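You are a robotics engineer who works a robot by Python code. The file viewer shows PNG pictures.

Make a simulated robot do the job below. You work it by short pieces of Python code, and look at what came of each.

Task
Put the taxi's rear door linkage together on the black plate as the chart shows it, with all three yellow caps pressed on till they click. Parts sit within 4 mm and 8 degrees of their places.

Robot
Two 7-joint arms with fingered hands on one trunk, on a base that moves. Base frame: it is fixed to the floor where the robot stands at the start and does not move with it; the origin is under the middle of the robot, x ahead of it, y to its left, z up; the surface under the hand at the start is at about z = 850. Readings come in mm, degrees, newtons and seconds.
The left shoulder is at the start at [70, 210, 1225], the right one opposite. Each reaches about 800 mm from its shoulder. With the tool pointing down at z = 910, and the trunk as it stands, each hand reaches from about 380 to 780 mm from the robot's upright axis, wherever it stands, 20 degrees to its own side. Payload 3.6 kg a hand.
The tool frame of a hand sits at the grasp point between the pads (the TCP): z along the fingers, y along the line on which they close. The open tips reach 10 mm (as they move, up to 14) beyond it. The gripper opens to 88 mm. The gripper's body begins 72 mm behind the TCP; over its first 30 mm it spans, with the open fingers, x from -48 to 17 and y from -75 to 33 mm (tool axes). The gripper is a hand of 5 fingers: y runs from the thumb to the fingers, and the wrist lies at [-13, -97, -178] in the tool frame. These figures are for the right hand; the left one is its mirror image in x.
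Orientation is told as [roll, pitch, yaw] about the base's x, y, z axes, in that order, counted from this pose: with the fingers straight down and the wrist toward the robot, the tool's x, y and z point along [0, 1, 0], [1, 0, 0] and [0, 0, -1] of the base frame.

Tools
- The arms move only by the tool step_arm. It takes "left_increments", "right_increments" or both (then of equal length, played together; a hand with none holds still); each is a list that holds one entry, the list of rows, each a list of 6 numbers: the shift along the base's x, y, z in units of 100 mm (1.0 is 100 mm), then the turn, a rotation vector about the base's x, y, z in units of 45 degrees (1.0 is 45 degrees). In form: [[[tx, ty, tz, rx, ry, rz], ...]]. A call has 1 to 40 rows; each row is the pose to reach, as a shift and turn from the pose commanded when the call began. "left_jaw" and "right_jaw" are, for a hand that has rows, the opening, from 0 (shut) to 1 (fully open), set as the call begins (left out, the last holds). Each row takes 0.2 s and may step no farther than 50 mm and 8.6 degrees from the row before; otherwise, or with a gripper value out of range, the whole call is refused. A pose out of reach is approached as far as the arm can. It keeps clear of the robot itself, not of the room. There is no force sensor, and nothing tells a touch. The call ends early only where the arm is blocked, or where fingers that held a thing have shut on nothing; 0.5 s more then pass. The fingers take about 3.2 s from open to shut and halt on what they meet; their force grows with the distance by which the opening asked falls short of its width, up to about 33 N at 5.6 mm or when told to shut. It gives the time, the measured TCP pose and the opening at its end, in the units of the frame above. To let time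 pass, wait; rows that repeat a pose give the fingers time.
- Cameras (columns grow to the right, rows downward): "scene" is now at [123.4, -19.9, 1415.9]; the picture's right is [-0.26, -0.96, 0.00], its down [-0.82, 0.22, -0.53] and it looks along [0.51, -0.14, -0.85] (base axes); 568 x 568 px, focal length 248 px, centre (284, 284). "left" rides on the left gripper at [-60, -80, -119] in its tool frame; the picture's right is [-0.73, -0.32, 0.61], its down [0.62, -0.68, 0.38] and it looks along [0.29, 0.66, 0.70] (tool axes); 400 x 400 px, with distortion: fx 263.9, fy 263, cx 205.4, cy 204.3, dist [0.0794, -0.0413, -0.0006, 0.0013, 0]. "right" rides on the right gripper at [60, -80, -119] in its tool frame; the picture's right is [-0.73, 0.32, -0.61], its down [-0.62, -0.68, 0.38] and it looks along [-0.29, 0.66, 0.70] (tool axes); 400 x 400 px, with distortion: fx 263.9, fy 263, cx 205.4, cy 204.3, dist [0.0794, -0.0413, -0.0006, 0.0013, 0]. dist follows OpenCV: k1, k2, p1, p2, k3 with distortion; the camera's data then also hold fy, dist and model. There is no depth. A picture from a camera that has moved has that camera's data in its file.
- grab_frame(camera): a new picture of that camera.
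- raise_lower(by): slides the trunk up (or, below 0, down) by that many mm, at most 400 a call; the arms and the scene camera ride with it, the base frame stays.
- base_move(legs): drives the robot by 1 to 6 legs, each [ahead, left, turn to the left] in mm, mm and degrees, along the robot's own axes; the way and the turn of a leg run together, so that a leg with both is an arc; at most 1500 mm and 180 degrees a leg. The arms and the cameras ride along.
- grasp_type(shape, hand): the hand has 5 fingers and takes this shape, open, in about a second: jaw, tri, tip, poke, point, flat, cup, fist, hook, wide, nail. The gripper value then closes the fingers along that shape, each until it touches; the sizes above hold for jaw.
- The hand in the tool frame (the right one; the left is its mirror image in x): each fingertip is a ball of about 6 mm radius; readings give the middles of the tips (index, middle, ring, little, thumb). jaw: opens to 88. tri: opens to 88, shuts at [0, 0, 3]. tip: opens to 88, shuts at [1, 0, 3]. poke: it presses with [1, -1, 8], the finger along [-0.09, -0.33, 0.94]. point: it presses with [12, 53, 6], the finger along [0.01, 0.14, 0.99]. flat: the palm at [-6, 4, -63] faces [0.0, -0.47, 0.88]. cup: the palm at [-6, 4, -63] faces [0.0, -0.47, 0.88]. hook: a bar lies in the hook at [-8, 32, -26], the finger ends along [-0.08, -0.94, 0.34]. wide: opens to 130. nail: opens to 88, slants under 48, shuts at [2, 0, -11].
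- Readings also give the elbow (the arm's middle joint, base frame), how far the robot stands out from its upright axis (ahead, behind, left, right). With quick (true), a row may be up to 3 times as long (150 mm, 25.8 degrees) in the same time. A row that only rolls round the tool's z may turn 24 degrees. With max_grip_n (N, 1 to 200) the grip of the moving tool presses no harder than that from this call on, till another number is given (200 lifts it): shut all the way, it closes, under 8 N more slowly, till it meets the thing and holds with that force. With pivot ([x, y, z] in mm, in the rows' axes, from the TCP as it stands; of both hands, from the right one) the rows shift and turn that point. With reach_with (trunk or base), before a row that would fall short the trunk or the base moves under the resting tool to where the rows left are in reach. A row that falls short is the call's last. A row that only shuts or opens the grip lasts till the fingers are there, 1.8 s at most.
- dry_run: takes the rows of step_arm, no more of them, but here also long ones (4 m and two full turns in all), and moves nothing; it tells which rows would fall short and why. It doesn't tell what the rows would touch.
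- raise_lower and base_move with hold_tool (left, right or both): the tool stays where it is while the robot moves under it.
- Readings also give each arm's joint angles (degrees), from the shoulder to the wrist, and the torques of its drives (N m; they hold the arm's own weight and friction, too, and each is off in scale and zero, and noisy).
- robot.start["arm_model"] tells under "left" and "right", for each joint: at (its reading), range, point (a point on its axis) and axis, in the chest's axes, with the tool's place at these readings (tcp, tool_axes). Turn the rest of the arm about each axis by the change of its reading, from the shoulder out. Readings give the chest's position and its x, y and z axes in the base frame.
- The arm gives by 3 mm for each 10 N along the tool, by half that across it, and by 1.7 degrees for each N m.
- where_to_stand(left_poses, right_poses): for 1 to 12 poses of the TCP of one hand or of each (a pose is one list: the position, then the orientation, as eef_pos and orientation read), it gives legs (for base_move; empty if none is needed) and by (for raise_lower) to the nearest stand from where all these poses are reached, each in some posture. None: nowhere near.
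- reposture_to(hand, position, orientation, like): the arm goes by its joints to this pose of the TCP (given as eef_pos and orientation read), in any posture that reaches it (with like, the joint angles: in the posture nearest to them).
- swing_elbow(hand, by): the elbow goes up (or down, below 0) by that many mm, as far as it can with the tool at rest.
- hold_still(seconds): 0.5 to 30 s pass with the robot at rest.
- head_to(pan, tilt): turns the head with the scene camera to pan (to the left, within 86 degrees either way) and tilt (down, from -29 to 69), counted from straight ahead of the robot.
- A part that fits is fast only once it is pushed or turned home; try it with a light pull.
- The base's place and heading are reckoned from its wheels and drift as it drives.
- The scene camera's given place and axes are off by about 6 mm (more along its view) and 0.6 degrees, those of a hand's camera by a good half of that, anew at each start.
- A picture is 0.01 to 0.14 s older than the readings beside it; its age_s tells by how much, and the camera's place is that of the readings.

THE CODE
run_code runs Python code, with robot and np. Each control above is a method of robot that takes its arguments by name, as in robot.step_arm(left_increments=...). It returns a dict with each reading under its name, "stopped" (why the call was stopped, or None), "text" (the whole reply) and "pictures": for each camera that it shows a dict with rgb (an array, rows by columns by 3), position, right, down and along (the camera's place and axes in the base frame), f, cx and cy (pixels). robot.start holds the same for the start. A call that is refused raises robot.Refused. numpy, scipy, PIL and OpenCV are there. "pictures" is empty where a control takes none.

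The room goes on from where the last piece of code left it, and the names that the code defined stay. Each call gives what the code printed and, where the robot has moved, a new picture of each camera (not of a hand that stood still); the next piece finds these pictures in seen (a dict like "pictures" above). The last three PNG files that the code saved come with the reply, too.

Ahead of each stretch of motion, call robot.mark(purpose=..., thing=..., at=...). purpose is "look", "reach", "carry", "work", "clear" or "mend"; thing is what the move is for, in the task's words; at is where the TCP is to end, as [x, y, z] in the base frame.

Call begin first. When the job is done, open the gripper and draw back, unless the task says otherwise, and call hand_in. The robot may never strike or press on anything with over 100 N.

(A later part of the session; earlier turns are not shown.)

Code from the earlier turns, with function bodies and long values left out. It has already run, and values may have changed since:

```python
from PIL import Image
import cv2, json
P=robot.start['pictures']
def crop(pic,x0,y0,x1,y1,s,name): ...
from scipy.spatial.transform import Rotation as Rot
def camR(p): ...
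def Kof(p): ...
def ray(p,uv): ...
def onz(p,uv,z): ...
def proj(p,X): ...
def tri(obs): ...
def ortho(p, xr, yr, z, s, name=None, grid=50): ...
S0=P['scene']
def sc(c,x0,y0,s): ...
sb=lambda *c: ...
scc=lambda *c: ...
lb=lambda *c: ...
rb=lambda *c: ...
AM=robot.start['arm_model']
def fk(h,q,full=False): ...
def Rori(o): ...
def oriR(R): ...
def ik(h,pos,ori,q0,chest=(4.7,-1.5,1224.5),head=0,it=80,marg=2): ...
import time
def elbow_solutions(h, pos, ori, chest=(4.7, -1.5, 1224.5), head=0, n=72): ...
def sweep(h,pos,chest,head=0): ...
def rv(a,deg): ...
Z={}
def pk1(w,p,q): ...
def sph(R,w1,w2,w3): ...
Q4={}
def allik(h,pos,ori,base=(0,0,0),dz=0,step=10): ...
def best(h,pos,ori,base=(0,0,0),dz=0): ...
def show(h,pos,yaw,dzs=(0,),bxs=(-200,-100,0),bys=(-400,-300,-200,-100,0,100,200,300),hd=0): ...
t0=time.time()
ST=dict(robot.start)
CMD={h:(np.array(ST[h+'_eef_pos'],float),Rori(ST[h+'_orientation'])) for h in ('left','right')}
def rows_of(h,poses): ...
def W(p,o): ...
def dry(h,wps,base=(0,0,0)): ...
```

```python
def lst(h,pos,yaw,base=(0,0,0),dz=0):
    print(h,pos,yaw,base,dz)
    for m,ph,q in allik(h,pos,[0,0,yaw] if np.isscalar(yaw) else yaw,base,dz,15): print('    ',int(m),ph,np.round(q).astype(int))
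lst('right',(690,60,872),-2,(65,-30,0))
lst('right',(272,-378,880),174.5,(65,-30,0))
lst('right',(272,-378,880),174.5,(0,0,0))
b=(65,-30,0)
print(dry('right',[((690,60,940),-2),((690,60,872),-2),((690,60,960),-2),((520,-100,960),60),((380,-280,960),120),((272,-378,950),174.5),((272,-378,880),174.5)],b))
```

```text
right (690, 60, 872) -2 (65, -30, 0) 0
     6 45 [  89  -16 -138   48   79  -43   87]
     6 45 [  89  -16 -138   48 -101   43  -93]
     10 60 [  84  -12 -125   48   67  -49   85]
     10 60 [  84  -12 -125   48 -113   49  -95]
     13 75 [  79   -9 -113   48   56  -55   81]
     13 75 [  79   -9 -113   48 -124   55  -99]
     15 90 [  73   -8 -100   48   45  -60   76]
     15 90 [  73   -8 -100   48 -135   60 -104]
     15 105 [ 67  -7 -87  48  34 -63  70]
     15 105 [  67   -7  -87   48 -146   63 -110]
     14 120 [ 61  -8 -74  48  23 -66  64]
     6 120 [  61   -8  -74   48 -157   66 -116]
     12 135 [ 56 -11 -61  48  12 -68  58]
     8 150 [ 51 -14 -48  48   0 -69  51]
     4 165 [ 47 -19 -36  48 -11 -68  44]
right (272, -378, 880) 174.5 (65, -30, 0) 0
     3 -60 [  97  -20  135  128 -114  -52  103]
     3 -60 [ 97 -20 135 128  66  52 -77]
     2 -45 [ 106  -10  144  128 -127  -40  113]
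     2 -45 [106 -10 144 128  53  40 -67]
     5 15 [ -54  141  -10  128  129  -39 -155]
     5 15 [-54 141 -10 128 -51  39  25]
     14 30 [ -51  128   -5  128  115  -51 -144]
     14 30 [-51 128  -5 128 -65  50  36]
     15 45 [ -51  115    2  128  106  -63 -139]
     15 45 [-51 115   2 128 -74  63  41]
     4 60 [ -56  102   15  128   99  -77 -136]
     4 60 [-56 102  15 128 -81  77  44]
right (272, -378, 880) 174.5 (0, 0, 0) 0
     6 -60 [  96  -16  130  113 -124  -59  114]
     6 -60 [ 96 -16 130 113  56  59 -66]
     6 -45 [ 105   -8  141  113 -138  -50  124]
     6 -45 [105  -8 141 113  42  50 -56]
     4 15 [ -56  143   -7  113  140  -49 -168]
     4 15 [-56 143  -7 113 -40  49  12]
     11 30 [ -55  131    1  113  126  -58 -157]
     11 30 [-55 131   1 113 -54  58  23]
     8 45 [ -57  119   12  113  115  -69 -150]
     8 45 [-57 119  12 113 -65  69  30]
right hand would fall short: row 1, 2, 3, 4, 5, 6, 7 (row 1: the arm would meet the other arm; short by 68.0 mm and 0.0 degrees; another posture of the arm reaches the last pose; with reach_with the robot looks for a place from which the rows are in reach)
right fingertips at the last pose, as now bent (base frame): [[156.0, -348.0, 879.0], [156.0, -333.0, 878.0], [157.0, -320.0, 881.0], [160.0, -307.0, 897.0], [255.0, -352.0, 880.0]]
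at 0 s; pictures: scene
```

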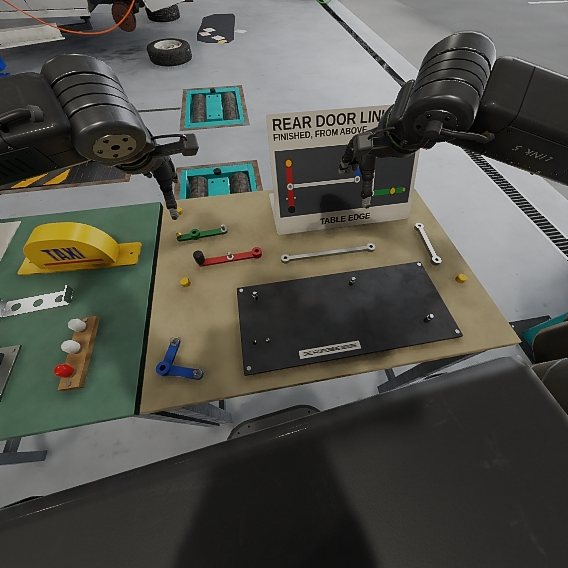

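```python
PICS=[]; EPOCH=0
def store(cam,p,st):
    d=dict(p); d['cam']=cam; d['epoch']=EPOCH; d['st']={k:v for k,v in st.items() if k not in('pictures','arm_model')}; d['i']=len(PICS); PICS.append(d); return d
S0=store('scene',P['scene'],ST);R0=store('right',P['right'],ST);L0=store('left',P['left'],ST)
def upd(r):
    for k,v in r.items():
        if k!='pictures': ST[k]=v
def pose(h,st=None):
    st=st or ST; return np.array(st[h+'_eef_pos'],float),Rori(st[h+'_orientation'])
def snap(cam):
    r=robot.grab_frame(camera=cam); upd(r); d=store(cam,r['pictures'][cam],ST); print('pic',d['i'],cam); return d
def status(*hs):
    for h in hs or('left','right'):
        print(h,ST[h+'_eef_pos'],ST[h+'_orientation'],'w',ST[h+'_gripper_width'],'q',ST[h+'_joint angles'],'\n   tq',ST[h+'_joint torques'],'tips',ST[h+'_fingertips'])
    print('t',ST['time_s'],'chest',ST['chest position'],'base',ST['robot x, y, heading'])
def dense(h,wps,blend=25):
    # polyline through (pos,R) with rounded corners
    pts=[pose(h)]+list(wps); P_=[];R_=[]
    for (p0,Ra),(p1,Rb) in zip(pts[:-1],pts[1:]):
        w=Rot.from_matrix(Rb@Ra.T).as_rotvec(); n=max(2,int(max(np.linalg.norm(p1-p0),np.degrees(np.linalg.norm(w))*5)))
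        for t in np.arange(n)/n: P_.append(p0+(p1-p0)*t); R_.append(Rot.from_rotvec(w*t).as_matrix()@Ra)
    P_.append(pts[-1][0]);R_.append(pts[-1][1]); P_=np.array(P_); Q=P_.copy(); N=len(P_)
    for i in range(N):
        k=min(blend,i,N-1-i); Q[i]=P_[i-k:i+k+1].mean(0)
    return Q,R_
def plan(h,wps,v=35,w=7.5,blend=25):
    Q,R_=dense(h,wps,blend)
    ds=np.maximum(np.linalg.norm(np.diff(Q,axis=0),axis=1)/v,np.array([np.degrees(np.linalg.norm(cv2.Rodrigues(b@a.T)[0])) for a,b in zip(R_[:-1],R_[1:])])/w)+1e-9
    return Q,R_,np.r_[0,np.cumsum(ds)]
def prof(n):
    vv=np.minimum(1,np.minimum(np.arange(1,n+1),np.arange(n,0,-1))/2.5); return np.cumsum(vv)/vv.sum(),vv.sum()
def mkrows(h,pl,n):
    Q,R_,s=pl; p0,Ra=pose(h); rows=[]
    for f in prof(n)[0]:
        x=np.interp(f*s[-1],s,np.arange(len(s))); i=min(int(x),len(s)-2); t=x-i
        p=Q[i]*(1-t)+Q[i+1]*t; R=Rot.from_rotvec(Rot.from_matrix(R_[i+1]@R_[i].T).as_rotvec()*t).as_matrix()@R_[i]
        rows.append([float(a) for a in np.r_[(p-p0)/100,Rot.from_matrix(R@Ra.T).as_rotvec(degrees=True)/45]])
    return [rows]
def go(left=None,right=None,v=35,w=7.5,blend=25,test=False,nmin=1,**kw):
    pl={h:plan(h,x,v,w,blend) for h,x in(('left',left),('right',right)) if x is not None}
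    S=max(p[2][-1] for p in pl.values()); n=nmin
    while prof(n)[1]<S: n+=1
    a={h+'_increments':mkrows(h,p,n) for h,p in pl.items()}
    if test: print(n,robot.dry_run(**a)['text']); return
    r=robot.step_arm(**a,**kw); upd(r); print('rows',n,'stopped',r['stopped']); status(*pl); return r
def inc(h,rows,quiet=False,**kw):
    rr=[[float(x) for x in np.r_[np.array(q[:3])/100,(np.array(q[3:])/45 if len(q)>3 else np.zeros(3))]] for q in rows]
    r=robot.step_arm(**{h+'_increments':[rr]},**kw); upd(r); print('stopped',r['stopped']); status(h); return r
print(onz(S0,sb(112,888),880),onz(S0,sb(174,758),875),onz(S0,sb(288,921),875))
robot.mark(purpose='reach',thing='blue crank',at=[338,181,872])
r=robot.grasp_type(shape='tri',hand='right'); upd(r); status('right')
r=go(right=[W((400,-30,1020),33)],right_jaw=0.5)
print(r['text']); print(r['pictures'].keys())
R1=snap('right');S1=snap('scene')
crop(S1,250,90,450,240,5,'a.png');crop(R1,0,0,400,400,3,'b.png')
```

```text
[314.  194.6 880. ] [367.3 169.  875. ] [282.5 125.5 875. ]
right [473.5, -247.4, 1118.2] [0.2, 0.1, 0.0] w 86.5 q [93.8, 70.1, -79.0, 127.9, -111.3, 80.9, -121.5] 
   tq [7.56, 0.15, 6.08, -0.44, -0.27, -0.28, -0.07] tips [[6.6, 48.4, 1.7], [-6.8, 50.1, 3.3], [-21.1, -5.8, -42.4], [-30.3, -7.1, -46.6], [-0.1, -50.0, 0.9]]
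t 0.9 chest [4.6, -1.5, 1224.5] base [0.3, -1.1, 0.1]
rows 9 stopped None
right [398.2, -29.1, 1019.6] [-0.3, 0.2, 32.9] w 44.1 q [92.1, 39.1, -98.0, 136.0, -128.9, 70.2, -107.9] 
   tq [9.28, 1.09, 5.75, 0.54, -0.25, -0.2, -0.02] tips [[6.8, 28.1, 2.8], [-7.1, 28.3, 4.3], [-21.0, -6.2, -46.7], [-29.7, -6.6, -52.4], [-0.6, -29.0, 2.2]]
t 3.8 chest [3.4, 0.4, 1223.9] base [0.3, -1.1, 0.1]
time_s: 3.8
left_eef_pos: [540.1, 78.7, 1108.2]
left_orientation: [0.0, 0.1, 0.0]
left_gripper_width: 87.7
left_shape: jaw
left_fingertips: [[-5.3, 48.9, 2.0], [8.7, 49.8, 2.6], [22.5, 49.8, 0.5], [36.1, 48.2, -16.0], [-0.5, -50.0, 0.9]]
left_joint angles: [102.1, 35.1, -92.8, 109.4, 64.8, -81.1, 76.8]
left_joint torques: [8.61, -0.89, 9.06, -0.8, -0.57, 0.14, -0.03]
left_elbow: [333.4, 361.6, 1279.0]
right_eef_pos: [398.2, -29.1, 1019.6]
right_orientation: [-0.3, 0.2, 32.9]
right_gripper_width: 44.1
right_shape: tri
right_fingertips: [[6.8, 28.1, 2.8], [-7.1, 28.3, 4.3], [-21.0, -6.2, -46.7], [-29.7, -6.6, -52.4], [-0.6, -29.0, 2.2]]
right_joint angles: [92.1, 39.1, -98.0, 136.0, -128.9, 70.2, -107.9]
right_joint torques: [9.28, 1.09, 5.75, 0.54, -0.25, -0.2, -0.02]
right_elbow: [325.0, -382.8, 1227.9]
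right joints allow a turn about the tool's z of: [140.0, -40.0]
trunk travel left (down, up): [-760.0, 180.0]
robot x, y, heading: [0.3, -1.1, 0.1]
stands out: [604.0, 267.0, 423.0, 446.0]
chest position: [3.4, 0.4, 1223.9]
chest axes: [[1.0, 0.0, -0.003], [0.0, 1.0, 0.0], [0.003, 0.0, 1.0]]
head pan, tilt: [-15.2, 57.9]
dict_keys([])
pic 3 right
pic 4 scene
at 4 s; pictures: scene, right, a.png, b.png
```

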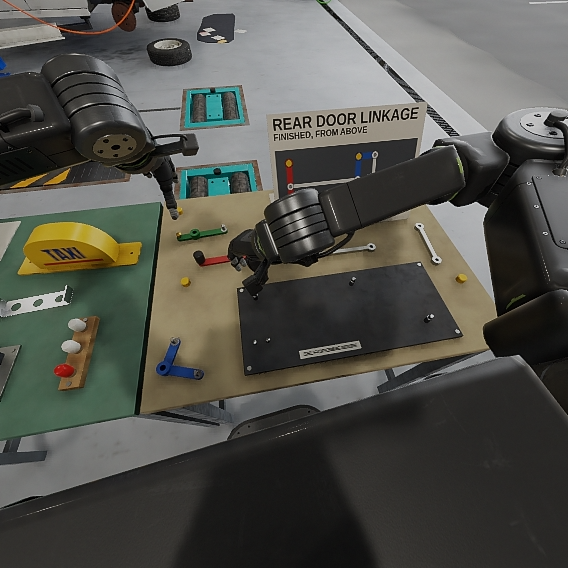

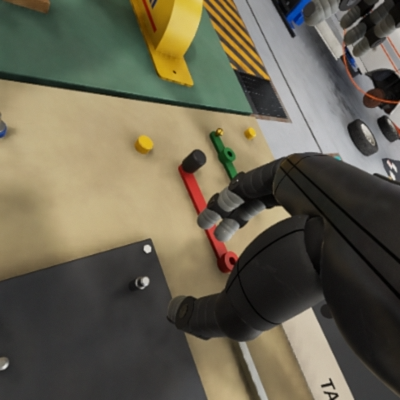

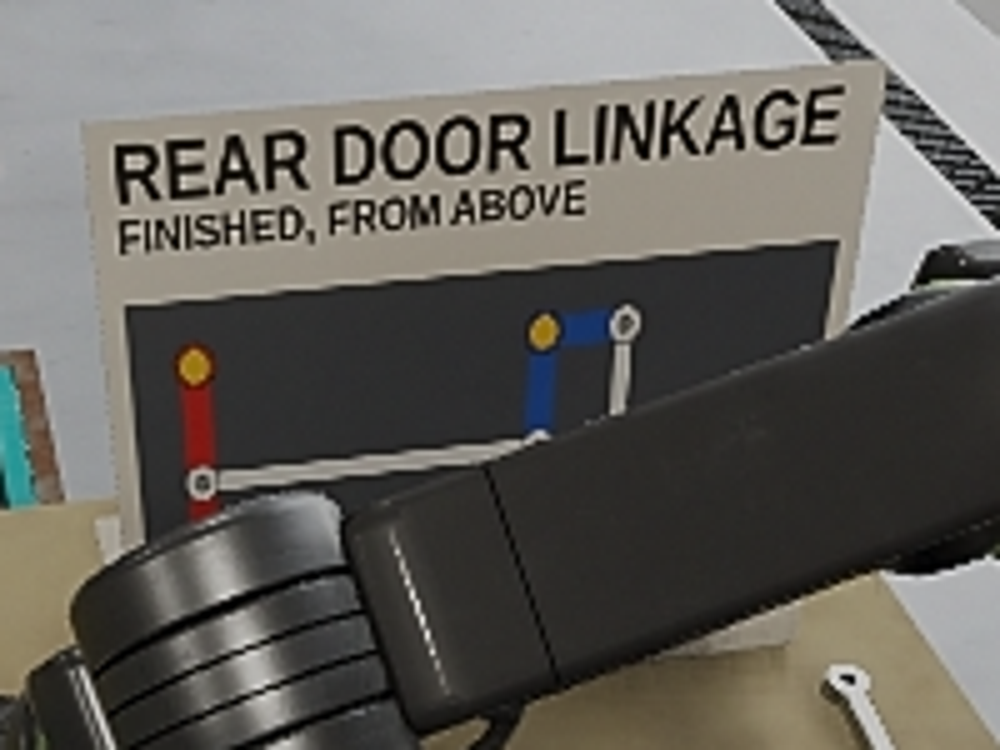

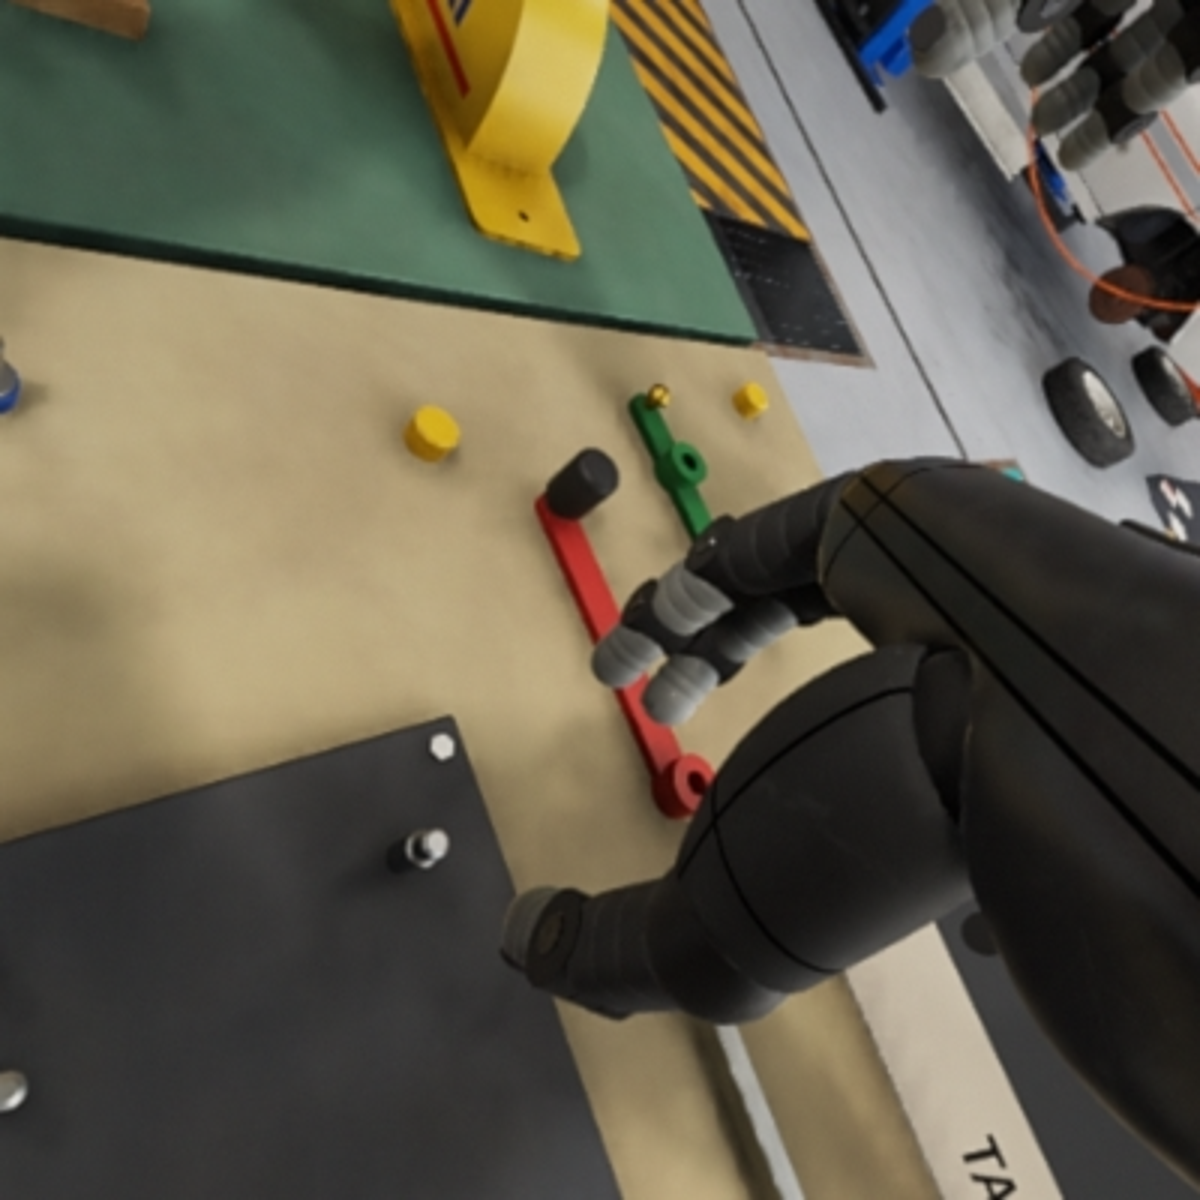

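```python
L1=snap('left')
def camtool(d):
    p,R=pose(d['cam'],d['st']); return R.T@(d['position']-p), Rot.from_matrix(R.T@camR(d)).as_rotvec(degrees=True)
with np.printoptions(precision=4):
  for d in PICS:
    print(d['i'],d['cam'],d['position'],d['along'],d['right'],d['age_s'],camtool(d) if d['cam']!='scene' else '')
  for k,d in seen.items(): print(k,d['position'],d['along'],d['right'],d['age_s'])
print(np.abs(seen['right']['rgb'].astype(int)-R1['rgb']).mean(),np.abs(L1['rgb'].astype(int)-L0['rgb'])[150:350,200:320].mean())
g=lambda d,a,b,c,e: cv2.cvtColor(d['rgb'],cv2.COLOR_RGB2GRAY)[a:b,c:e].astype(np.float32)
print(cv2.phaseCorrelate(g(L0,0,200,0,300),g(L1,0,200,0,300)),cv2.phaseCorrelate(g(S0,200,420,0,220),g(S1,200,420,0,220)))
crop(R1,110,230,180,300,14,'a.png');crop(R1,120,110,270,290,6,'b.png')
status()
```

```text
pic 5 left
0 scene [ 123.4  -19.9 1415.9] [ 0.51   -0.1389 -0.8489] [-0.2626 -0.9649  0.0001] 0.016 
1 right [ 392.6 -187.8 1237. ] [ 0.6558 -0.2888 -0.6975] [ 0.3251 -0.7258  0.6062] 0.025 (array([  59.3075,  -80.9077, -118.8556]), array([-39.38  ,  45.5753, 135.996 ]))
2 left [ 459.8   17.2 1225.1] [ 0.6568  0.2901 -0.696 ] [-0.3227 -0.7262 -0.6072] 0.025 (array([ -61.1011,  -80.1013, -115.1539]), array([ -39.5057,  -45.693 , -136.0403]))
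3 right [ 299.2  -20.7 1137.6] [ 0.7108  0.1108 -0.6947] [ 0.6643 -0.4307  0.611 ] 0.047 (array([  60.2098,  -78.9711, -118.0419]), array([-39.3961,  45.8468, 136.001 ]))
4 scene [ 123.7  -18.9 1415.9] [ 0.5099 -0.1394 -0.8489] [-0.2626 -0.9649  0.0008] 0.038 
5 left [ 460.6   17.7 1226.6] [ 0.655   0.2923 -0.6968] [-0.3237 -0.7247 -0.6082] 0.047 (array([ -61.    ,  -79.7065, -118.2611]), array([ -39.5214,  -45.5037, -136.0769]))
scene [ 123.7  -18.9 1415.9] [ 0.5099 -0.1394 -0.8489] [-0.2626 -0.9649  0.0008] 0.038
right [ 299.2  -20.7 1137.6] [ 0.7108  0.1108 -0.6947] [ 0.6643 -0.4307  0.611 ] 0.047
left [ 460.6   17.7 1226.6] [ 0.655   0.2923 -0.6968] [-0.3237 -0.7247 -0.6082] 0.047
3.21749375 1.888611111111111
((-0.21355435691529578, -0.13473137531241264), 1.009458886019389) ((0.5799787340043423, 0.4656699378925566), 0.9807517436463156)
left [540.1, 78.7, 1108.2] [0.0, 0.1, 0.0] w 87.7 q [102.1, 35.1, -92.8, 109.4, 64.8, -81.1, 76.8] 
   tq [8.61, -0.89, 9.06, -0.8, -0.57, 0.14, -0.03] tips [[-5.3, 48.9, 2.0], [8.7, 49.8, 2.6], [22.5, 49.8, 0.5], [36.1, 48.2, -16.0], [-0.5, -50.0, 0.9]]
right [398.2, -29.1, 1019.6] [-0.3, 0.2, 32.9] w 44.1 q [92.1, 39.1, -98.0, 136.0, -128.9, 70.2, -107.9] 
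   tq [9.28, 1.09, 5.75, 0.54, -0.25, -0.2, -0.02] tips [[6.8, 28.1, 2.8], [-7.1, 28.3, 4.3], [-21.0, -6.2, -46.7], [-29.7, -6.6, -52.4], [-0.6, -29.0, 2.2]]
t 3.8 chest [3.4, 0.4, 1223.9] base [0.3, -1.1, 0.1]
at 4 s; pictures: a.png, b.png
```

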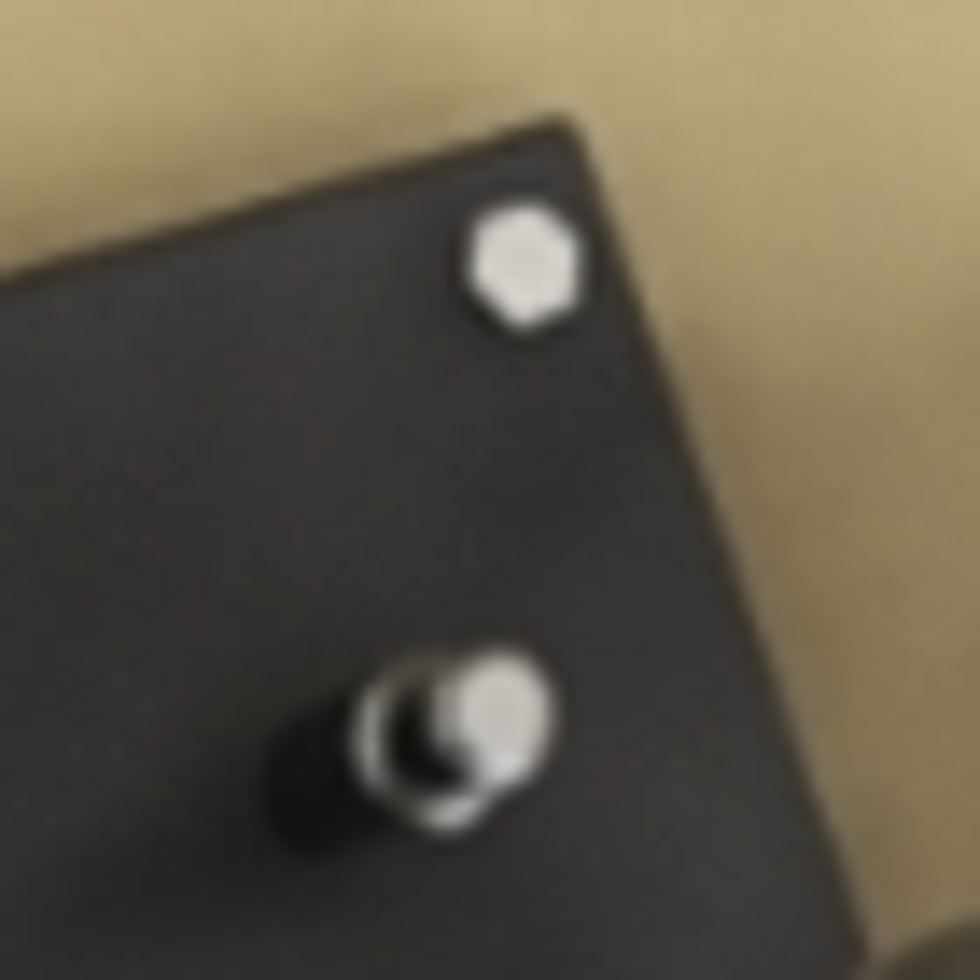

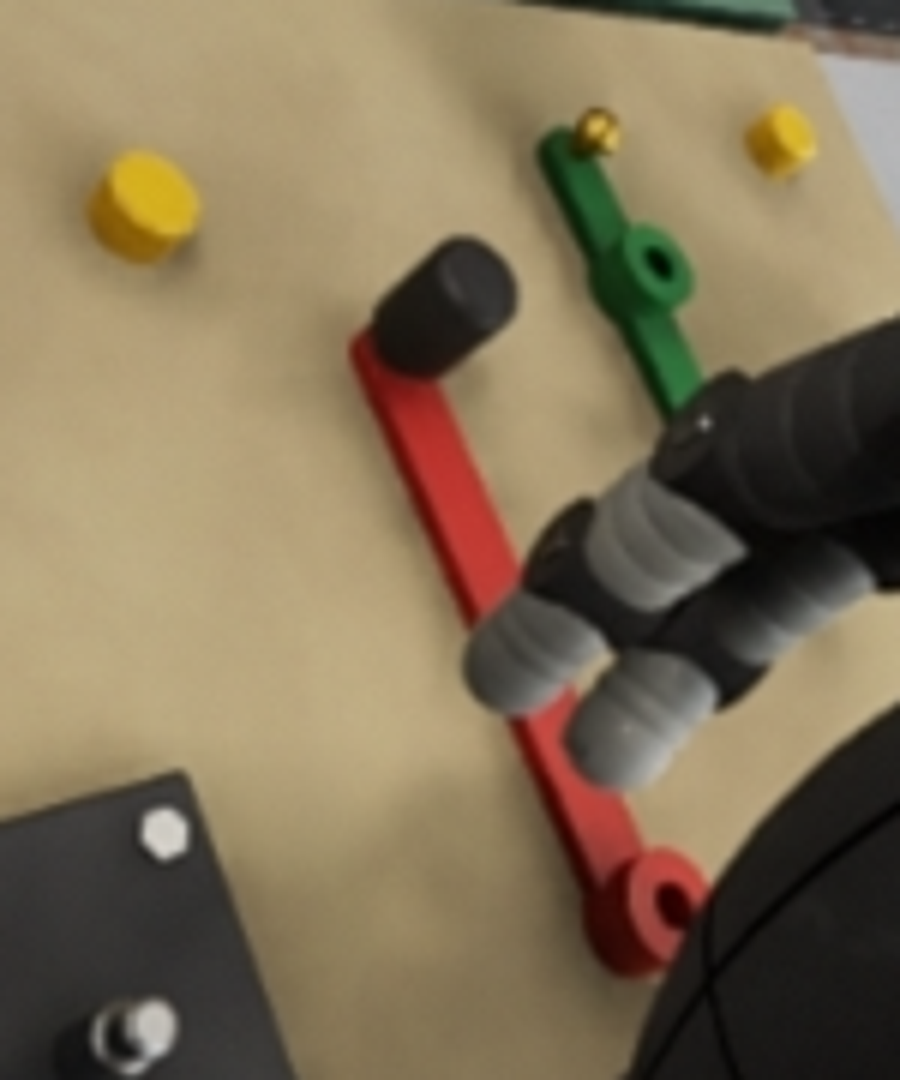

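```python
CMD={'right':W((399.3,-29.5,1019.6),[-0.2,0.0,33]),'left':W((540.0,77.8,1108.2),[0,0.05,0])}
def meas(h,st=None):
    st=st or ST; return np.array(st[h+'_eef_pos'],float),Rori(st[h+'_orientation'])
def pose(h,st=None):
    return CMD[h] if st is None else meas(h,st)
LOG=[]
def do(a,**kw):
    r=robot.step_arm(**a,**kw); upd(r)
    for k,v in a.items():
        h=k.split('_')[0]; last=np.array(v[0][-1]); p,R=CMD[h]
        CMD[h]=(p+last[:3]*100,Rot.from_rotvec(last[3:]*45,degrees=True).as_matrix()@R)
        pm,Rm=meas(h); print(h,'cmd',CMD[h][0],oriR(CMD[h][1]),'meas-cmd',pm-CMD[h][0],Rot.from_matrix(Rm@CMD[h][1].T).as_rotvec(degrees=True))
        LOG.append((h,CMD[h],dict((k,v) for k,v in ST.items() if k not in('pictures','arm_model'))))
        if r['stopped'] or 'short' in r['text']: print('!!!',r['stopped'],r['text'])
    status(*[k.split('_')[0] for k in a]); return r
def go(left=None,right=None,v=35,w=7.5,blend=25,test=False,nmin=1,**kw):
    pl={h:plan(h,x,v,w,blend) for h,x in(('left',left),('right',right)) if x is not None}
    S=max(p[2][-1] for p in pl.values()); n=nmin
    while prof(n)[1]<S: n+=1
    a={h+'_increments':mkrows(h,p,n) for h,p in pl.items()}
    t=robot.dry_run(**a)['text']
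    if test or not t.startswith('every row'): print('NOT MOVED',n,t); return None
    print('rows',n); return do(a,**kw)
def inc(h,rows,**kw):
    rr=[[float(x) for x in np.r_[np.array(q[:3])/100,(np.array(q[3:])/45 if len(q)>3 else np.zeros(3))]] for q in rows]
    return do({h+'_increments':[rr]},**kw)
def snap(cam,n=4):
    ims=[]
    for i in range(n):
        r=robot.grab_frame(camera=cam); ims.append(r['pictures'][cam]['rgb'].astype(float))
    upd(r); d=store(cam,r['pictures'][cam],ST); d['rgb']=np.round(np.mean(ims,0)).astype(np.uint8); d['cmd']=dict(CMD); print('pic',d['i'],cam,ST['time_s']); return d
r=go(right=[W((342,181,935),64.4)])
R2=snap('right');S2=snap('scene')
crop(R2,0,0,400,400,3,'a.png')
```

```text
rows 9
right cmd [342. 181. 935.] [ 0.   0.  64.4] meas-cmd [-1.3  1.3  1.2] [0.1 0.  0. ]
right [340.7, 182.3, 936.2] [0.1, -0.1, 64.4] w 44.1 q [81.7, 1.7, -103.6, 108.6, -133.4, 55.5, -123.1] 
   tq [10.6, 0.36, 6.52, 1.48, -0.22, -0.24, -0.01] tips [[6.8, 28.1, 2.8], [-7.1, 28.3, 4.3], [-21.0, -6.2, -46.7], [-29.7, -6.6, -52.4], [-0.6, -29.0, 2.2]]
t 6.8 chest [4.8, 0.9, 1224.3] base [0.3, -1.1, 0.1]
pic 6 right 6.8
pic 7 scene 6.8
at 7 s; pictures: scene, right, a.png
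```

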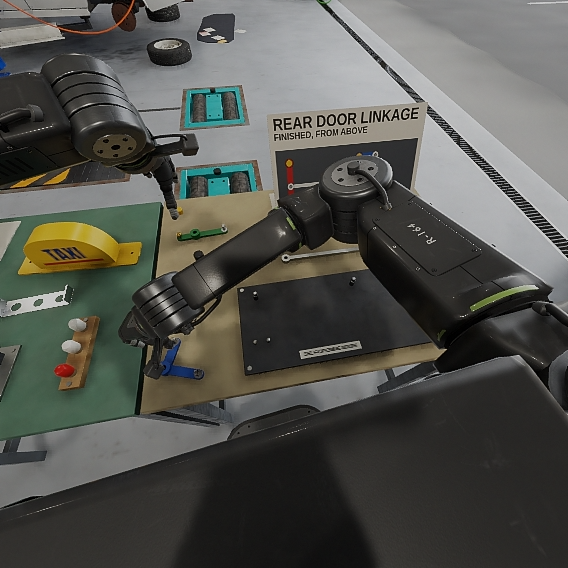

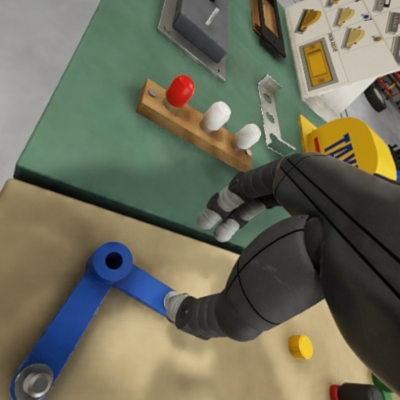

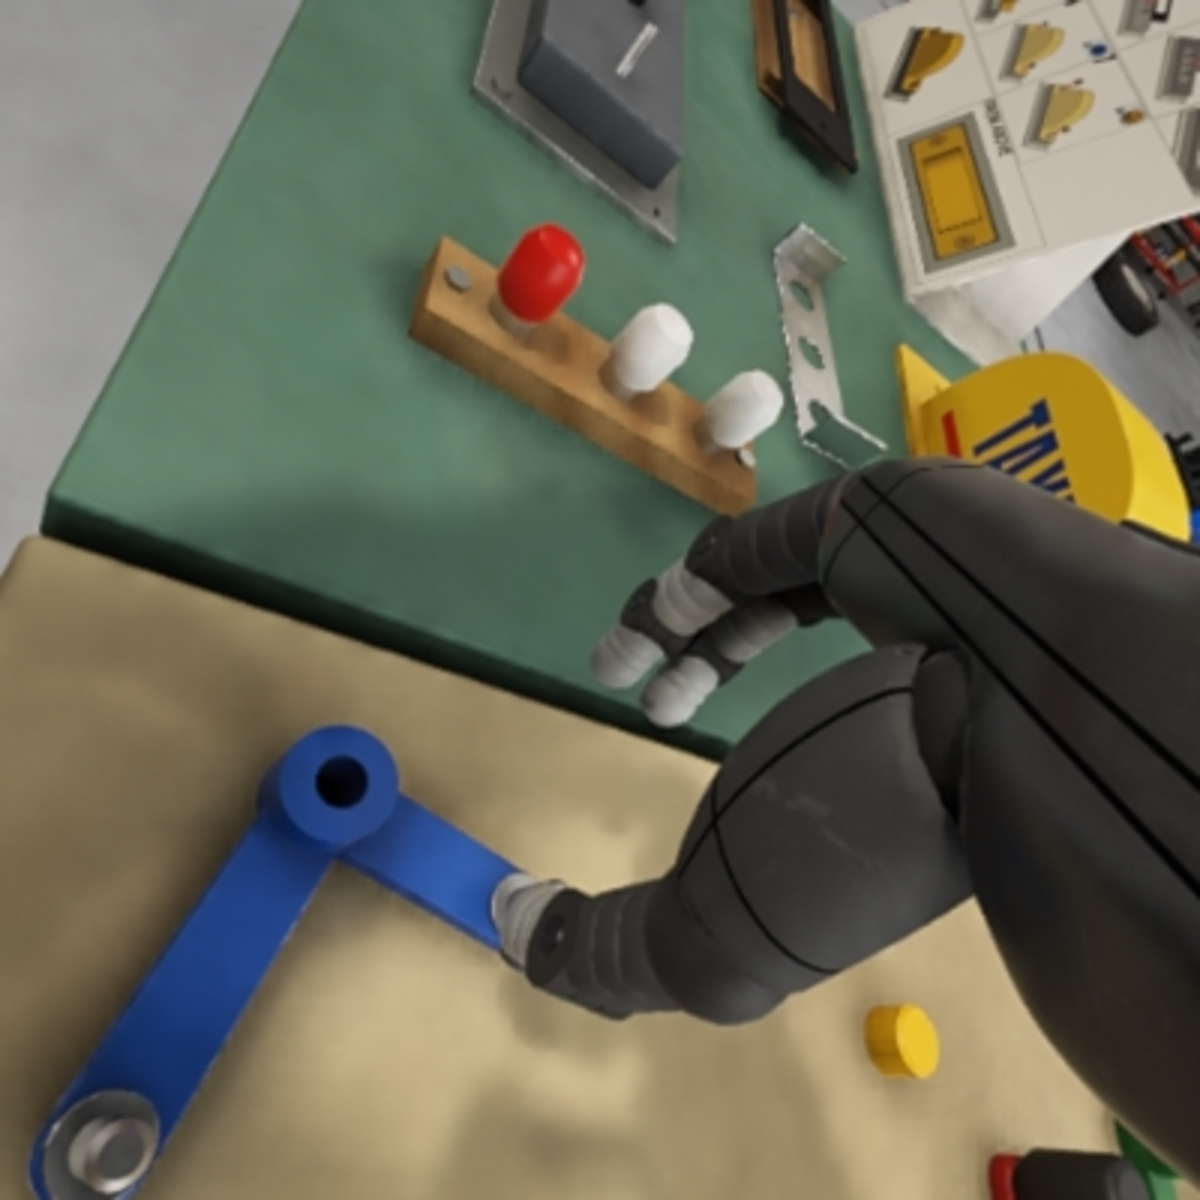

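```python
def tiles(items,name,r=12,s=12,cols=4):
    ims=[]
    for it in items:
        lab,d,uv=it[:3]; u0,v0=int(round(uv[0])),int(round(uv[1])); n=2*r*s
        g=(np.arange(n)-n/2)/s; U,V=np.meshgrid((u0+g).astype(np.float32),(v0+g).astype(np.float32))
        im=cv2.remap(d['rgb'],U,V,cv2.INTER_CUBIC)
        f=lambda q:(int(round((q[0]-u0)*s+n/2)),int(round((q[1]-v0)*s+n/2)))
        cv2.drawMarker(im,f(uv),(255,0,255),cv2.MARKER_CROSS,9,1)
        for extra in it[3:]:
            for q in extra: cv2.circle(im,f(q),1,(0,255,255),-1)
        cv2.putText(im,'%s p%d (%d,%d)'%(lab,d['i'],u0,v0),(3,14),0,0.5,(255,0,255),1); im[-1]=255; im[:,-1]=255; ims.append(im)
    while len(ims)%cols: ims.append(np.zeros_like(ims[0]))
    Image.fromarray(np.vstack([np.hstack(ims[i:i+cols]) for i in range(0,len(ims),cols)])).save(name)
from scipy import ndimage as ndi
def blob(d,uv,kind,r=8,s=8):
    n=2*r*s; g=(np.arange(n)-n/2)/s; U,V=np.meshgrid((uv[0]+g).astype(np.float32),(uv[1]+g).astype(np.float32))
    im=cv2.remap(d['rgb'].astype(np.float32),U,V,cv2.INTER_CUBIC,borderMode=cv2.BORDER_REPLICATE)
    f={'dark':-im.max(2),'bright':im.min(2),'yellow':1-im[...,2]/np.maximum(im[...,0],1)}[kind]
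    rad=np.hypot(*np.meshgrid(g,g)); fin=np.percentile(f[rad<max(1.2,r/4)],75); fout=np.median(f[(rad>0.75*r)&(rad<r)])
    m=(f>(fin+fout)/2)&(rad<r); lab,k=ndi.label(m); c=lab[rad<1.5]; m=ndi.binary_fill_holes(lab==np.bincount(c[c>0]).argmax())
    return np.array([U[m].mean(),V[m].mean()]),np.c_[U[m&~ndi.binary_erosion(m)],V[m&~ndi.binary_erosion(m)]][::5]
OBS=[]  # (name,pic,uv,sigma)
auto=[('cap1',S1,(185,281),'yellow',9),('cap1',L1,(297,341),'yellow',17),('cap1',R1,(144,144),'yellow',15),('cap1',R2,(300,347),'yellow',20),
('cap2',L1,(215,196),'yellow',10),('cap2',R1,(250,133),'yellow',9),('cap3',S1,(461,278),'yellow',9),
('scrFL',S1,(241,290),'bright',3),('scrFL',R1,(147,248),'bright',6),('scrNL',S1,(248.5,368),'bright',4),('scrFR',S1,(418.5,264),'bright',3),('scrNR',S1,(457,331),'bright',4),
('ghub',S1,(193.7,231.7),'dark',3),('ghub',L1,(256.7,224),'dark',6),('ghub',R1,(229,153.5),'dark',5),
('rhub',S1,(256,250),'dark',3),('rhub',R1,(232,260.5),'dark',5),('bhub',S1,(162,367),'dark',5),('bhub',R2,(113.5,260),'dark',15),
('llL',S0,(285,257.3),'dark',3),('llL',R0,(30.5,218.5),'dark',8),('llR',S1,(370.7,246),'dark',3),('slF',S1,(419,225),'dark',3),('slF',R0,(261,362),'dark',5)]
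it=[]
for n,d,uv,k,r in auto:
    c,e=blob(d,uv,k,r); it.append((n,d,c,e)); print(n,d['i'],np.round(c,2).tolist())
tiles(it,'a.png',r=14,s=8,cols=6); auto_it=it
man=[('rpost',S0,sb(573,514)),('rpost',R1,sc((503,712),110,230,14)),('bpost',S0,scc(267,391)),('bpost',R0,rb(205,1148)),
('gball',S0,sb(191,221)),('gball',L1,lb(225,400)),('gball',R1,sc((596,130),120,110,6)),('knob',S0,sb(290,321)),('knob',L1,lb(512,586)),('knob',R1,sc((477,280),120,110,6)),
('gpin',S0,sb(413,178)),('gpin',L1,lb(553,146)),('gpin',R0,rb(45,224)),('taxih',S1,(129,252)),('taxih',R1,rb(523,216)),('tabNL',S1,(139,413)),('tabNL',R2,rb(30,537)),('wscr',S1,(70,385)),('wscr',R2,rb(459,277)),('blpin',R2,rb(122,1155))]
tiles(man,'b.png',r=10,s=12,cols=5)
```

```text
cap1 4 [185.19000244140625, 281.8299865722656]
cap1 5 [297.4800109863281, 340.1300048828125]
cap1 3 [143.19000244140625, 144.41000366210938]
cap1 6 [299.67999267578125, 346.54998779296875]
cap2 5 [215.1199951171875, 196.36000061035156]
cap2 3 [249.13999938964844, 133.1699981689453]
cap3 4 [460.760009765625, 278.4700012207031]
scrFL 4 [241.0500030517578, 289.94000244140625]
scrFL 3 [147.05999755859375, 248.30999755859375]
scrNL 4 [248.75, 367.739990234375]
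scrFR 4 [418.7799987792969, 263.94000244140625]
scrNR 4 [457.0199890136719, 330.8399963378906]
ghub 4 [194.0800018310547, 231.80999755859375]
ghub 5 [256.92999267578125, 224.0500030517578]
ghub 3 [229.39999389648438, 153.4199981689453]
rhub 4 [255.7100067138672, 249.86000061035156]
rhub 3 [232.52999877929688, 261.1499938964844]
bhub 4 [162.30999755859375, 367.30999755859375]
bhub 6 [113.37999725341797, 260.3599853515625]
llL 0 [284.989990234375, 257.2300109863281]
llL 1 [30.760000228881836, 219.13999938964844]
llR 4 [370.8900146484375, 246.00999450683594]
slF 4 [419.2300109863281, 225.30999755859375]
slF 1 [261.6199951171875, 362.75]
at 7 s; pictures: a.png, b.png
```

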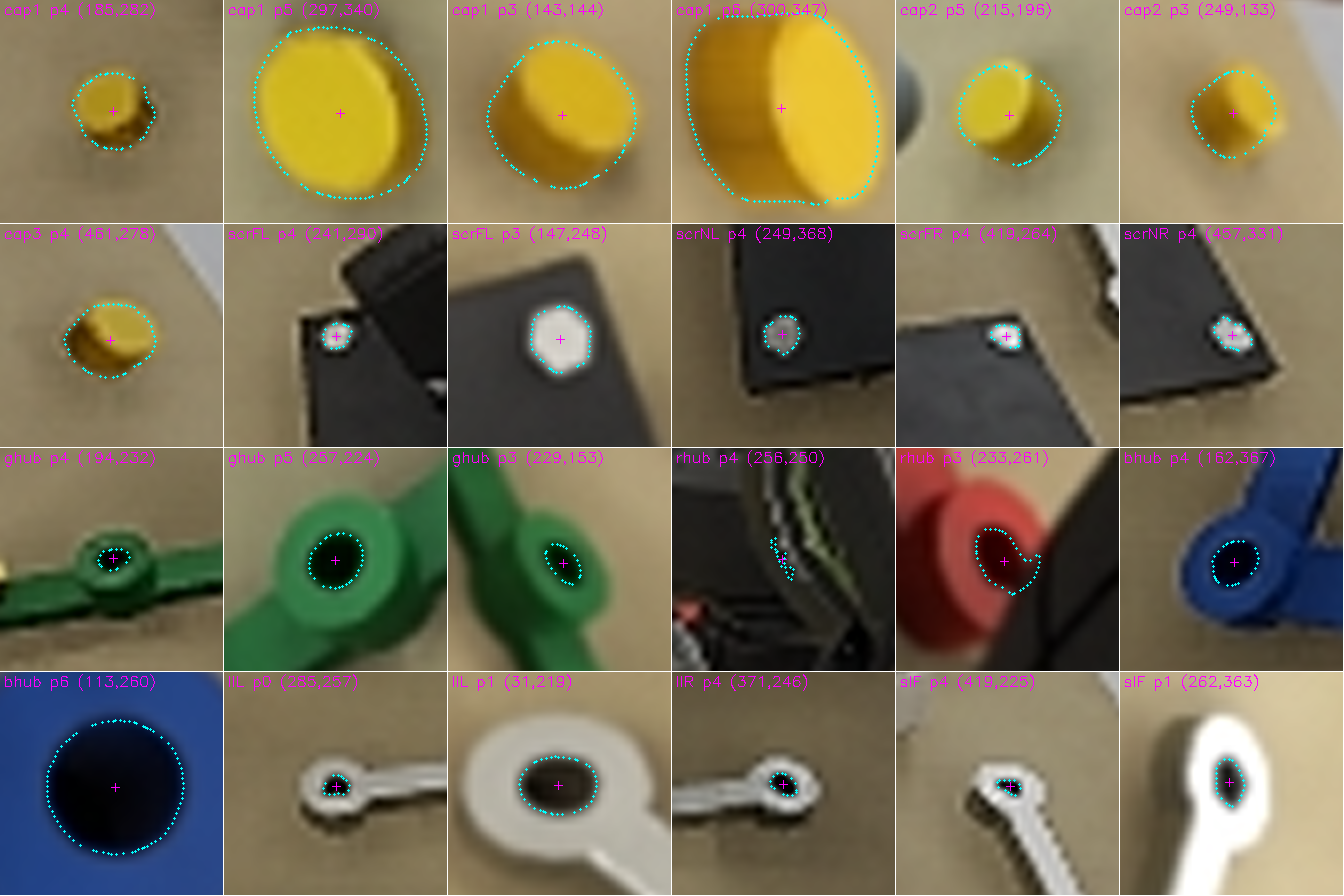

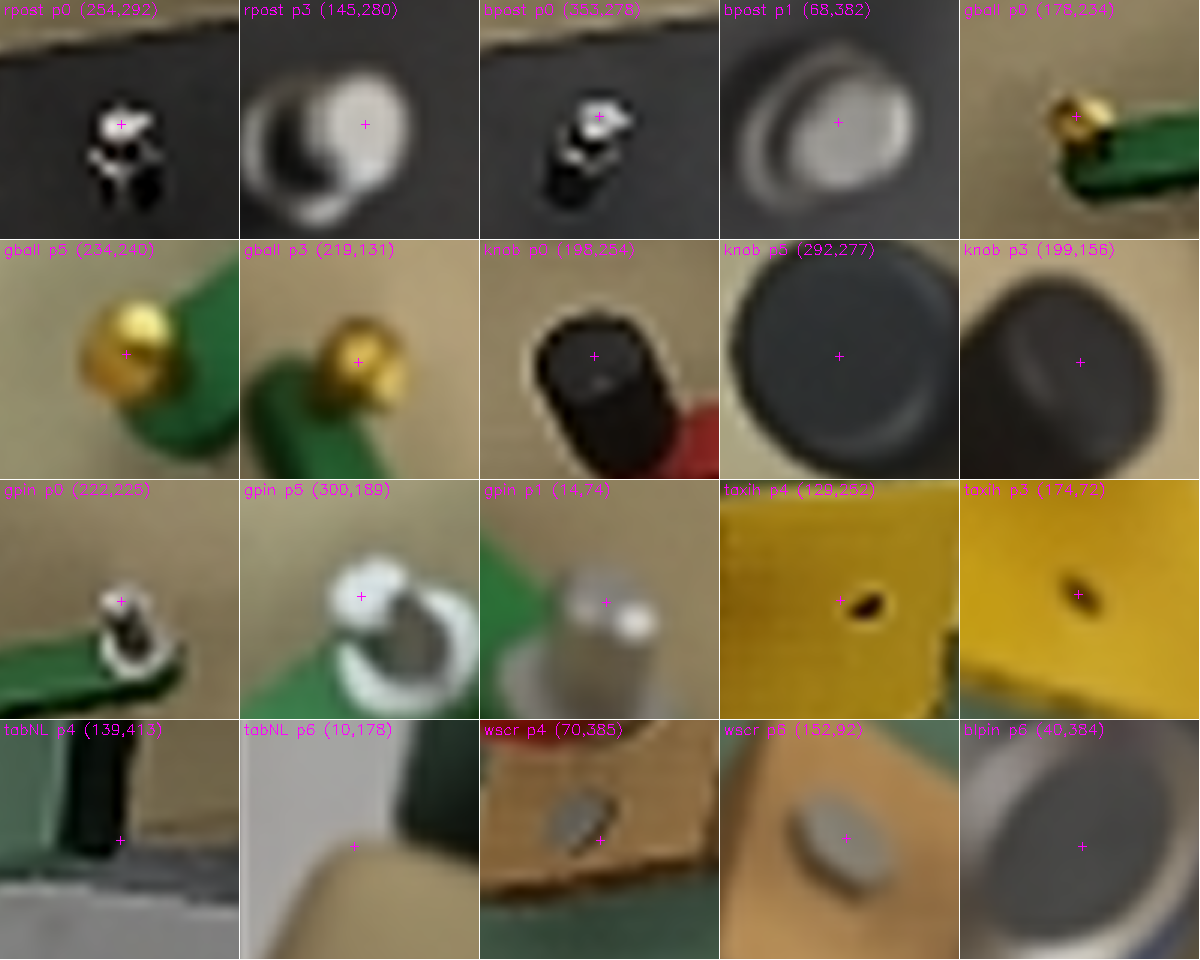

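```python
from scipy.optimize import least_squares
from scipy.sparse import lil_matrix
OBS=[]
for n,d,c,e in auto_it:
    if n=='rhub': continue
    OBS.append((n,d,np.array(c,float),0.6 if n.startswith('cap') else 0.3))
for n,d,uv in man:
    if n in('tabNL',): continue
    if (n,d['i'])==('taxih',4): uv=(131.2,252.5)
    if (n,d['i'])==('wscr',4): uv=(68.1,383.2)
    if (n,d['i'])==('wscr',6): uv=(152.3,92)
    if (n,d['i'])==('bpost',1): uv=(68.7,382.2)
    if (n,d['i'])==('bpost',0): uv=(353.3,277.8)
    if n=='blpin': continue
    OBS.append((n,d,np.array(uv,float),0.5))
OBS+= [('rhub',S0,blob(S0,(256,250),'dark',3)[0].astype(float),0.3),('rhub',R1,np.array([232.3,261.1]),0.5),('rhub',R0,np.array(rb(8,479)),0.8)]
NOM={'right':(np.array([60,-80,-119.]),Rot.from_rotvec([-39.42,45.66,136.03],degrees=True).as_matrix()),'left':(np.array([-60,-80,-119.]),Rot.from_rotvec([-39.42,-45.66,-136.03],degrees=True).as_matrix())}
def rvd(v): return cv2.Rodrigues(np.radians(np.asarray(v,float)))[0]
def lg(R): return Rot.from_matrix(R).as_rotvec(degrees=True)
def prior_pose(d):
    if 'prior' in d: return d['prior']
    h=d['cam']
    if h=='scene': d['prior']=(np.array(d['position']),camR(d),0.9,0.1); return d['prior']
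    Rc=camR(d)@NOM[h][1].T; ms=[meas(h,d['st']),(d['position']-Rc@NOM[h][0],Rc)]
    if 'cmd' in d and not d.get('contact'): ms.append(d['cmd'][h])
    d['prior']=(np.mean([m[0] for m in ms],0),Rot.from_matrix([m[1] for m in ms]).mean().as_matrix(),0.95/np.sqrt(len(ms)),0.12/np.sqrt(len(ms))); return d['prior']
CAL={c:np.zeros(6) for c in('scene','left','right')}; EP={0:np.zeros(3)}; DP={}; PT={}
def toolpose(d,dp=None):
    p,R,_,_=prior_pose(d); dp=DP.get(d['i'],np.zeros(6)) if dp is None else dp
    return p+dp[:3],rvd(dp[3:])@R
def campose(d,cal=None,dp=None):
    cal=CAL[d['cam']] if cal is None else cal; p,R=toolpose(d,dp)
    if d['cam']!='scene': p=p+R@NOM[d['cam']][0]; R=R@NOM[d['cam']][1]
    return p+R@cal[:3],R@rvd(cal[3:])
def mkpic(d,p,R):
    e=dict(d); e['position']=p; e['right'],e['down'],e['along']=R.T; return e
def C(d): return mkpic(d,*campose(d))
def CT(d):
    h=d['cam']; p,R=NOM[h]; return mkpic(d,p+R@CAL[h][:3],R@rvd(CAL[h][3:]))
def toep(X,e): return rvd([0,0,e[2]])@(np.asarray(X)-[380,-200,0])+[380+e[0],-200+e[1],0]
def pj(d,Xc):
    x,y=Xc[0]/Xc[2],Xc[1]/Xc[2]
    if 'dist' in d:
        k1,k2,p1,p2,k3=d['dist']; r2=x*x+y*y; k=1+k1*r2+k2*r2*r2
        x,y=x*k+2*p1*x*y+p2*(r2+2*x*x),y*k+p1*(r2+2*y*y)+2*p2*x*y
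    return np.array([d['f']*x+d['cx'],d.get('fy',d['f'])*y+d['cy']])
EQZ=[['cap1','cap2','cap3'],['scrFL','scrNL','scrFR','scrNR'],['ghub','rhub','bhub'],['llL','llR','slF'],['rpost','bpost']]
TOBS=[] # (cam pic, tool point, uv, sigma)
def BA(show=True):
    global COV,IX
    names=sorted({o[0] for o in OBS}); pics=sorted({o[1]['i'] for o in OBS}); eps=sorted({o[1]['epoch'] for o in OBS}-{0})
    IX={};x0=[]
    def add(k,v): IX[k]=slice(len(x0),len(x0)+len(v)); x0.extend(v)
    for c in CAL: add(c,CAL[c])
    for e in eps: add(('e',e),EP.get(e,np.zeros(3)))
    for i in pics: add(i,DP.get(i,np.zeros(6)))
    for n in names:
        o=[o for o in OBS if o[0]==n][0]; add(('p',n),PT.get(n,onz(C(o[1]),o[2],880)))
    def res(x):
        cp={i:campose(PICS[i],x[IX[PICS[i]['cam']]],x[IX[i]]) for i in pics}; r=[]
        for n,d,uv,s in OBS:
            X=x[IX['p',n]]
            if d['epoch']: X=toep(X,x[IX['e',d['epoch']]])
            p,R=cp[d['i']]; r.append((pj(d,R.T@(X-p))-uv)/s)
        for d,X,uv,s in TOBS:
            p,R=NOM[d['cam']]; c=x[IX[d['cam']]]; r.append((pj(d,(R@rvd(c[3:])).T@(np.array(X)-p-R@c[:3]))-uv)/s)
        for c in CAL: r.append(x[IX[c]]/(np.array([5,5,8,.5,.5,.5])*(1 if c=='scene' else .55)))
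        for e in eps: r.append(x[IX['e',e]]/[15,15,2])
        for i in pics: pp=prior_pose(PICS[i]); r.append(x[IX[i]]/np.repeat(pp[2:],3))
        for g in EQZ:
            g=[n for n in g if n in names]; r.append([(x[IX['p',n]][2]-x[IX['p',g[0]]][2])/0.2 for n in g[1:]])
        r.append([(x[IX['p',n]][2]-880)/200 for n in names])
        return np.concatenate(r)
    s=least_squares(res,np.array(x0),loss='soft_l1',f_scale=2,max_nfev=15,x_scale='jac'); x=s.x; COV=np.linalg.inv(s.jac.T@s.jac); sd=np.sqrt(np.diag(COV))
    for c in CAL: CAL[c]=x[IX[c]]
    for e in eps: EP[e]=x[IX['e',e]]
    for i in pics: DP[i]=x[IX[i]]
    for n in names: PT[n]=x[IX['p',n]]
    r=res(x); print('cost',round(float(r@r),1),'dof',len(r)-len(x)-len(names))
    with np.printoptions(precision=2):
        for c in CAL: print(c,CAL[c],sd[IX[c]])
        for e in eps: print('epoch',e,EP[e],sd[IX['e',e]])
    if show:
        for n in names:
            if show is True or n in show: print(n,PT[n],sd[IX['p',n]])
    print('big',[(o[0],o[1]['i'],np.round(r[2*k:2*k+2]*o[3],1).tolist()) for k,o in enumerate(OBS) if np.abs(r[2*k:2*k+2]).max()>2])
t0=time.time();BA();print(time.time()-t0)
tp=np.array(R2['st']['right_fingertips'])
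def circ(X,r,n=40): a=np.linspace(0,2*np.pi,n,endpoint=False); return np.array(X)+r*np.c_[np.cos(a),np.sin(a),0*a]
def ball(p,X,r):
    v=np.array(X)-p['position']; v/=np.linalg.norm(v); a=np.cross(v,[0,0,1.]);a/=np.linalg.norm(a);b=np.cross(v,a); t=np.linspace(0,6.28,40)
    return proj(p,np.array(X)+r*(np.outer(np.cos(t),a)+np.outer(np.sin(t),b)))
tiles([('tip',R1,proj(CT(R1),tp[k])[0],ball(CT(R1),tp[k],6)) for k in(0,1,4)],'a.png',r=22,s=9,cols=3)
```

```text
cost 268.9 dof 34
scene [ 0.32 -0.04  0.57  0.01  0.04 -0.17] [2.97 3.57 3.18 0.29 0.25 0.21]
left [ -1.73  -1.4  -10.36   0.07  -0.15  -0.06] [2.44 2.28 5.27 0.25 0.26 0.24]
right [ 3.53 -4.93 -6.5   0.24  0.21  0.3 ] [2.32 2.28 4.02 0.23 0.22 0.21]
bhub [312.9 192.1 880. ] [2.7 3.4 5.6]
bpost [ 409.8 -284.4  880.3] [ 3.4  4.5 12.6]
cap1 [519.6 134.9 878.7] [4.3 2.9 5.6]
cap2 [791.  139.8 878.7] [6.9 3.7 5.6]
cap3 [ 344.4 -554.9  878.7] [3.6 4.9 5.6]
gball [688.1 145.1 881. ] [6.  3.6 6. ]
ghub [686.2  99.5 880. ] [5.6 3.1 5.6]
gpin [687.2  15.7 883.9] [5.8 2.7 6. ]
knob [579.2  91.3 901.7] [4.8 2.9 6.1]
llL [ 529.7 -135.5  879.8] [4.3 1.9 6.5]
llR [ 504.4 -377.1  879.8] [4.5 3.6 6.5]
rhub [572.3 -63.4 880. ] [4.5 2.1 5.6]
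rpost [439.7 -30.1 880.3] [ 7.1  2.1 12.6]
scrFL [457.    0.7 880. ] [18.6  2.9 30.4]
scrFR [ 413.6 -473.7  880. ] [16.4 25.1 30.4]
scrNL [264.9  17.6 880. ] [ 8.3  3.4 30.4]
scrNR [ 222.4 -456.2  880. ] [ 5.9 23.9 30.4]
slF [ 541.7 -553.1  879.8] [4.6 5.  6.5]
taxih [658.8 274.7 873.3] [7.7 5.9 7.2]
wscr [330.5 378.6 879.2] [3.2 6.  6.2]
big [('cap1', 5, [0.1, 2.5]), ('cap1', 3, [0.4, -1.5]), ('cap1', 6, [4.6, 0.6]), ('llL', 0, [0.4, -0.8]), ('bpost', 0, [0.3, 2.3]), ('bpost', 1, [4.1, -0.1]), ('knob', 3, [-1.6, 1.7])]
0.39025020599365234
at 7 s; pictures: a.png
```

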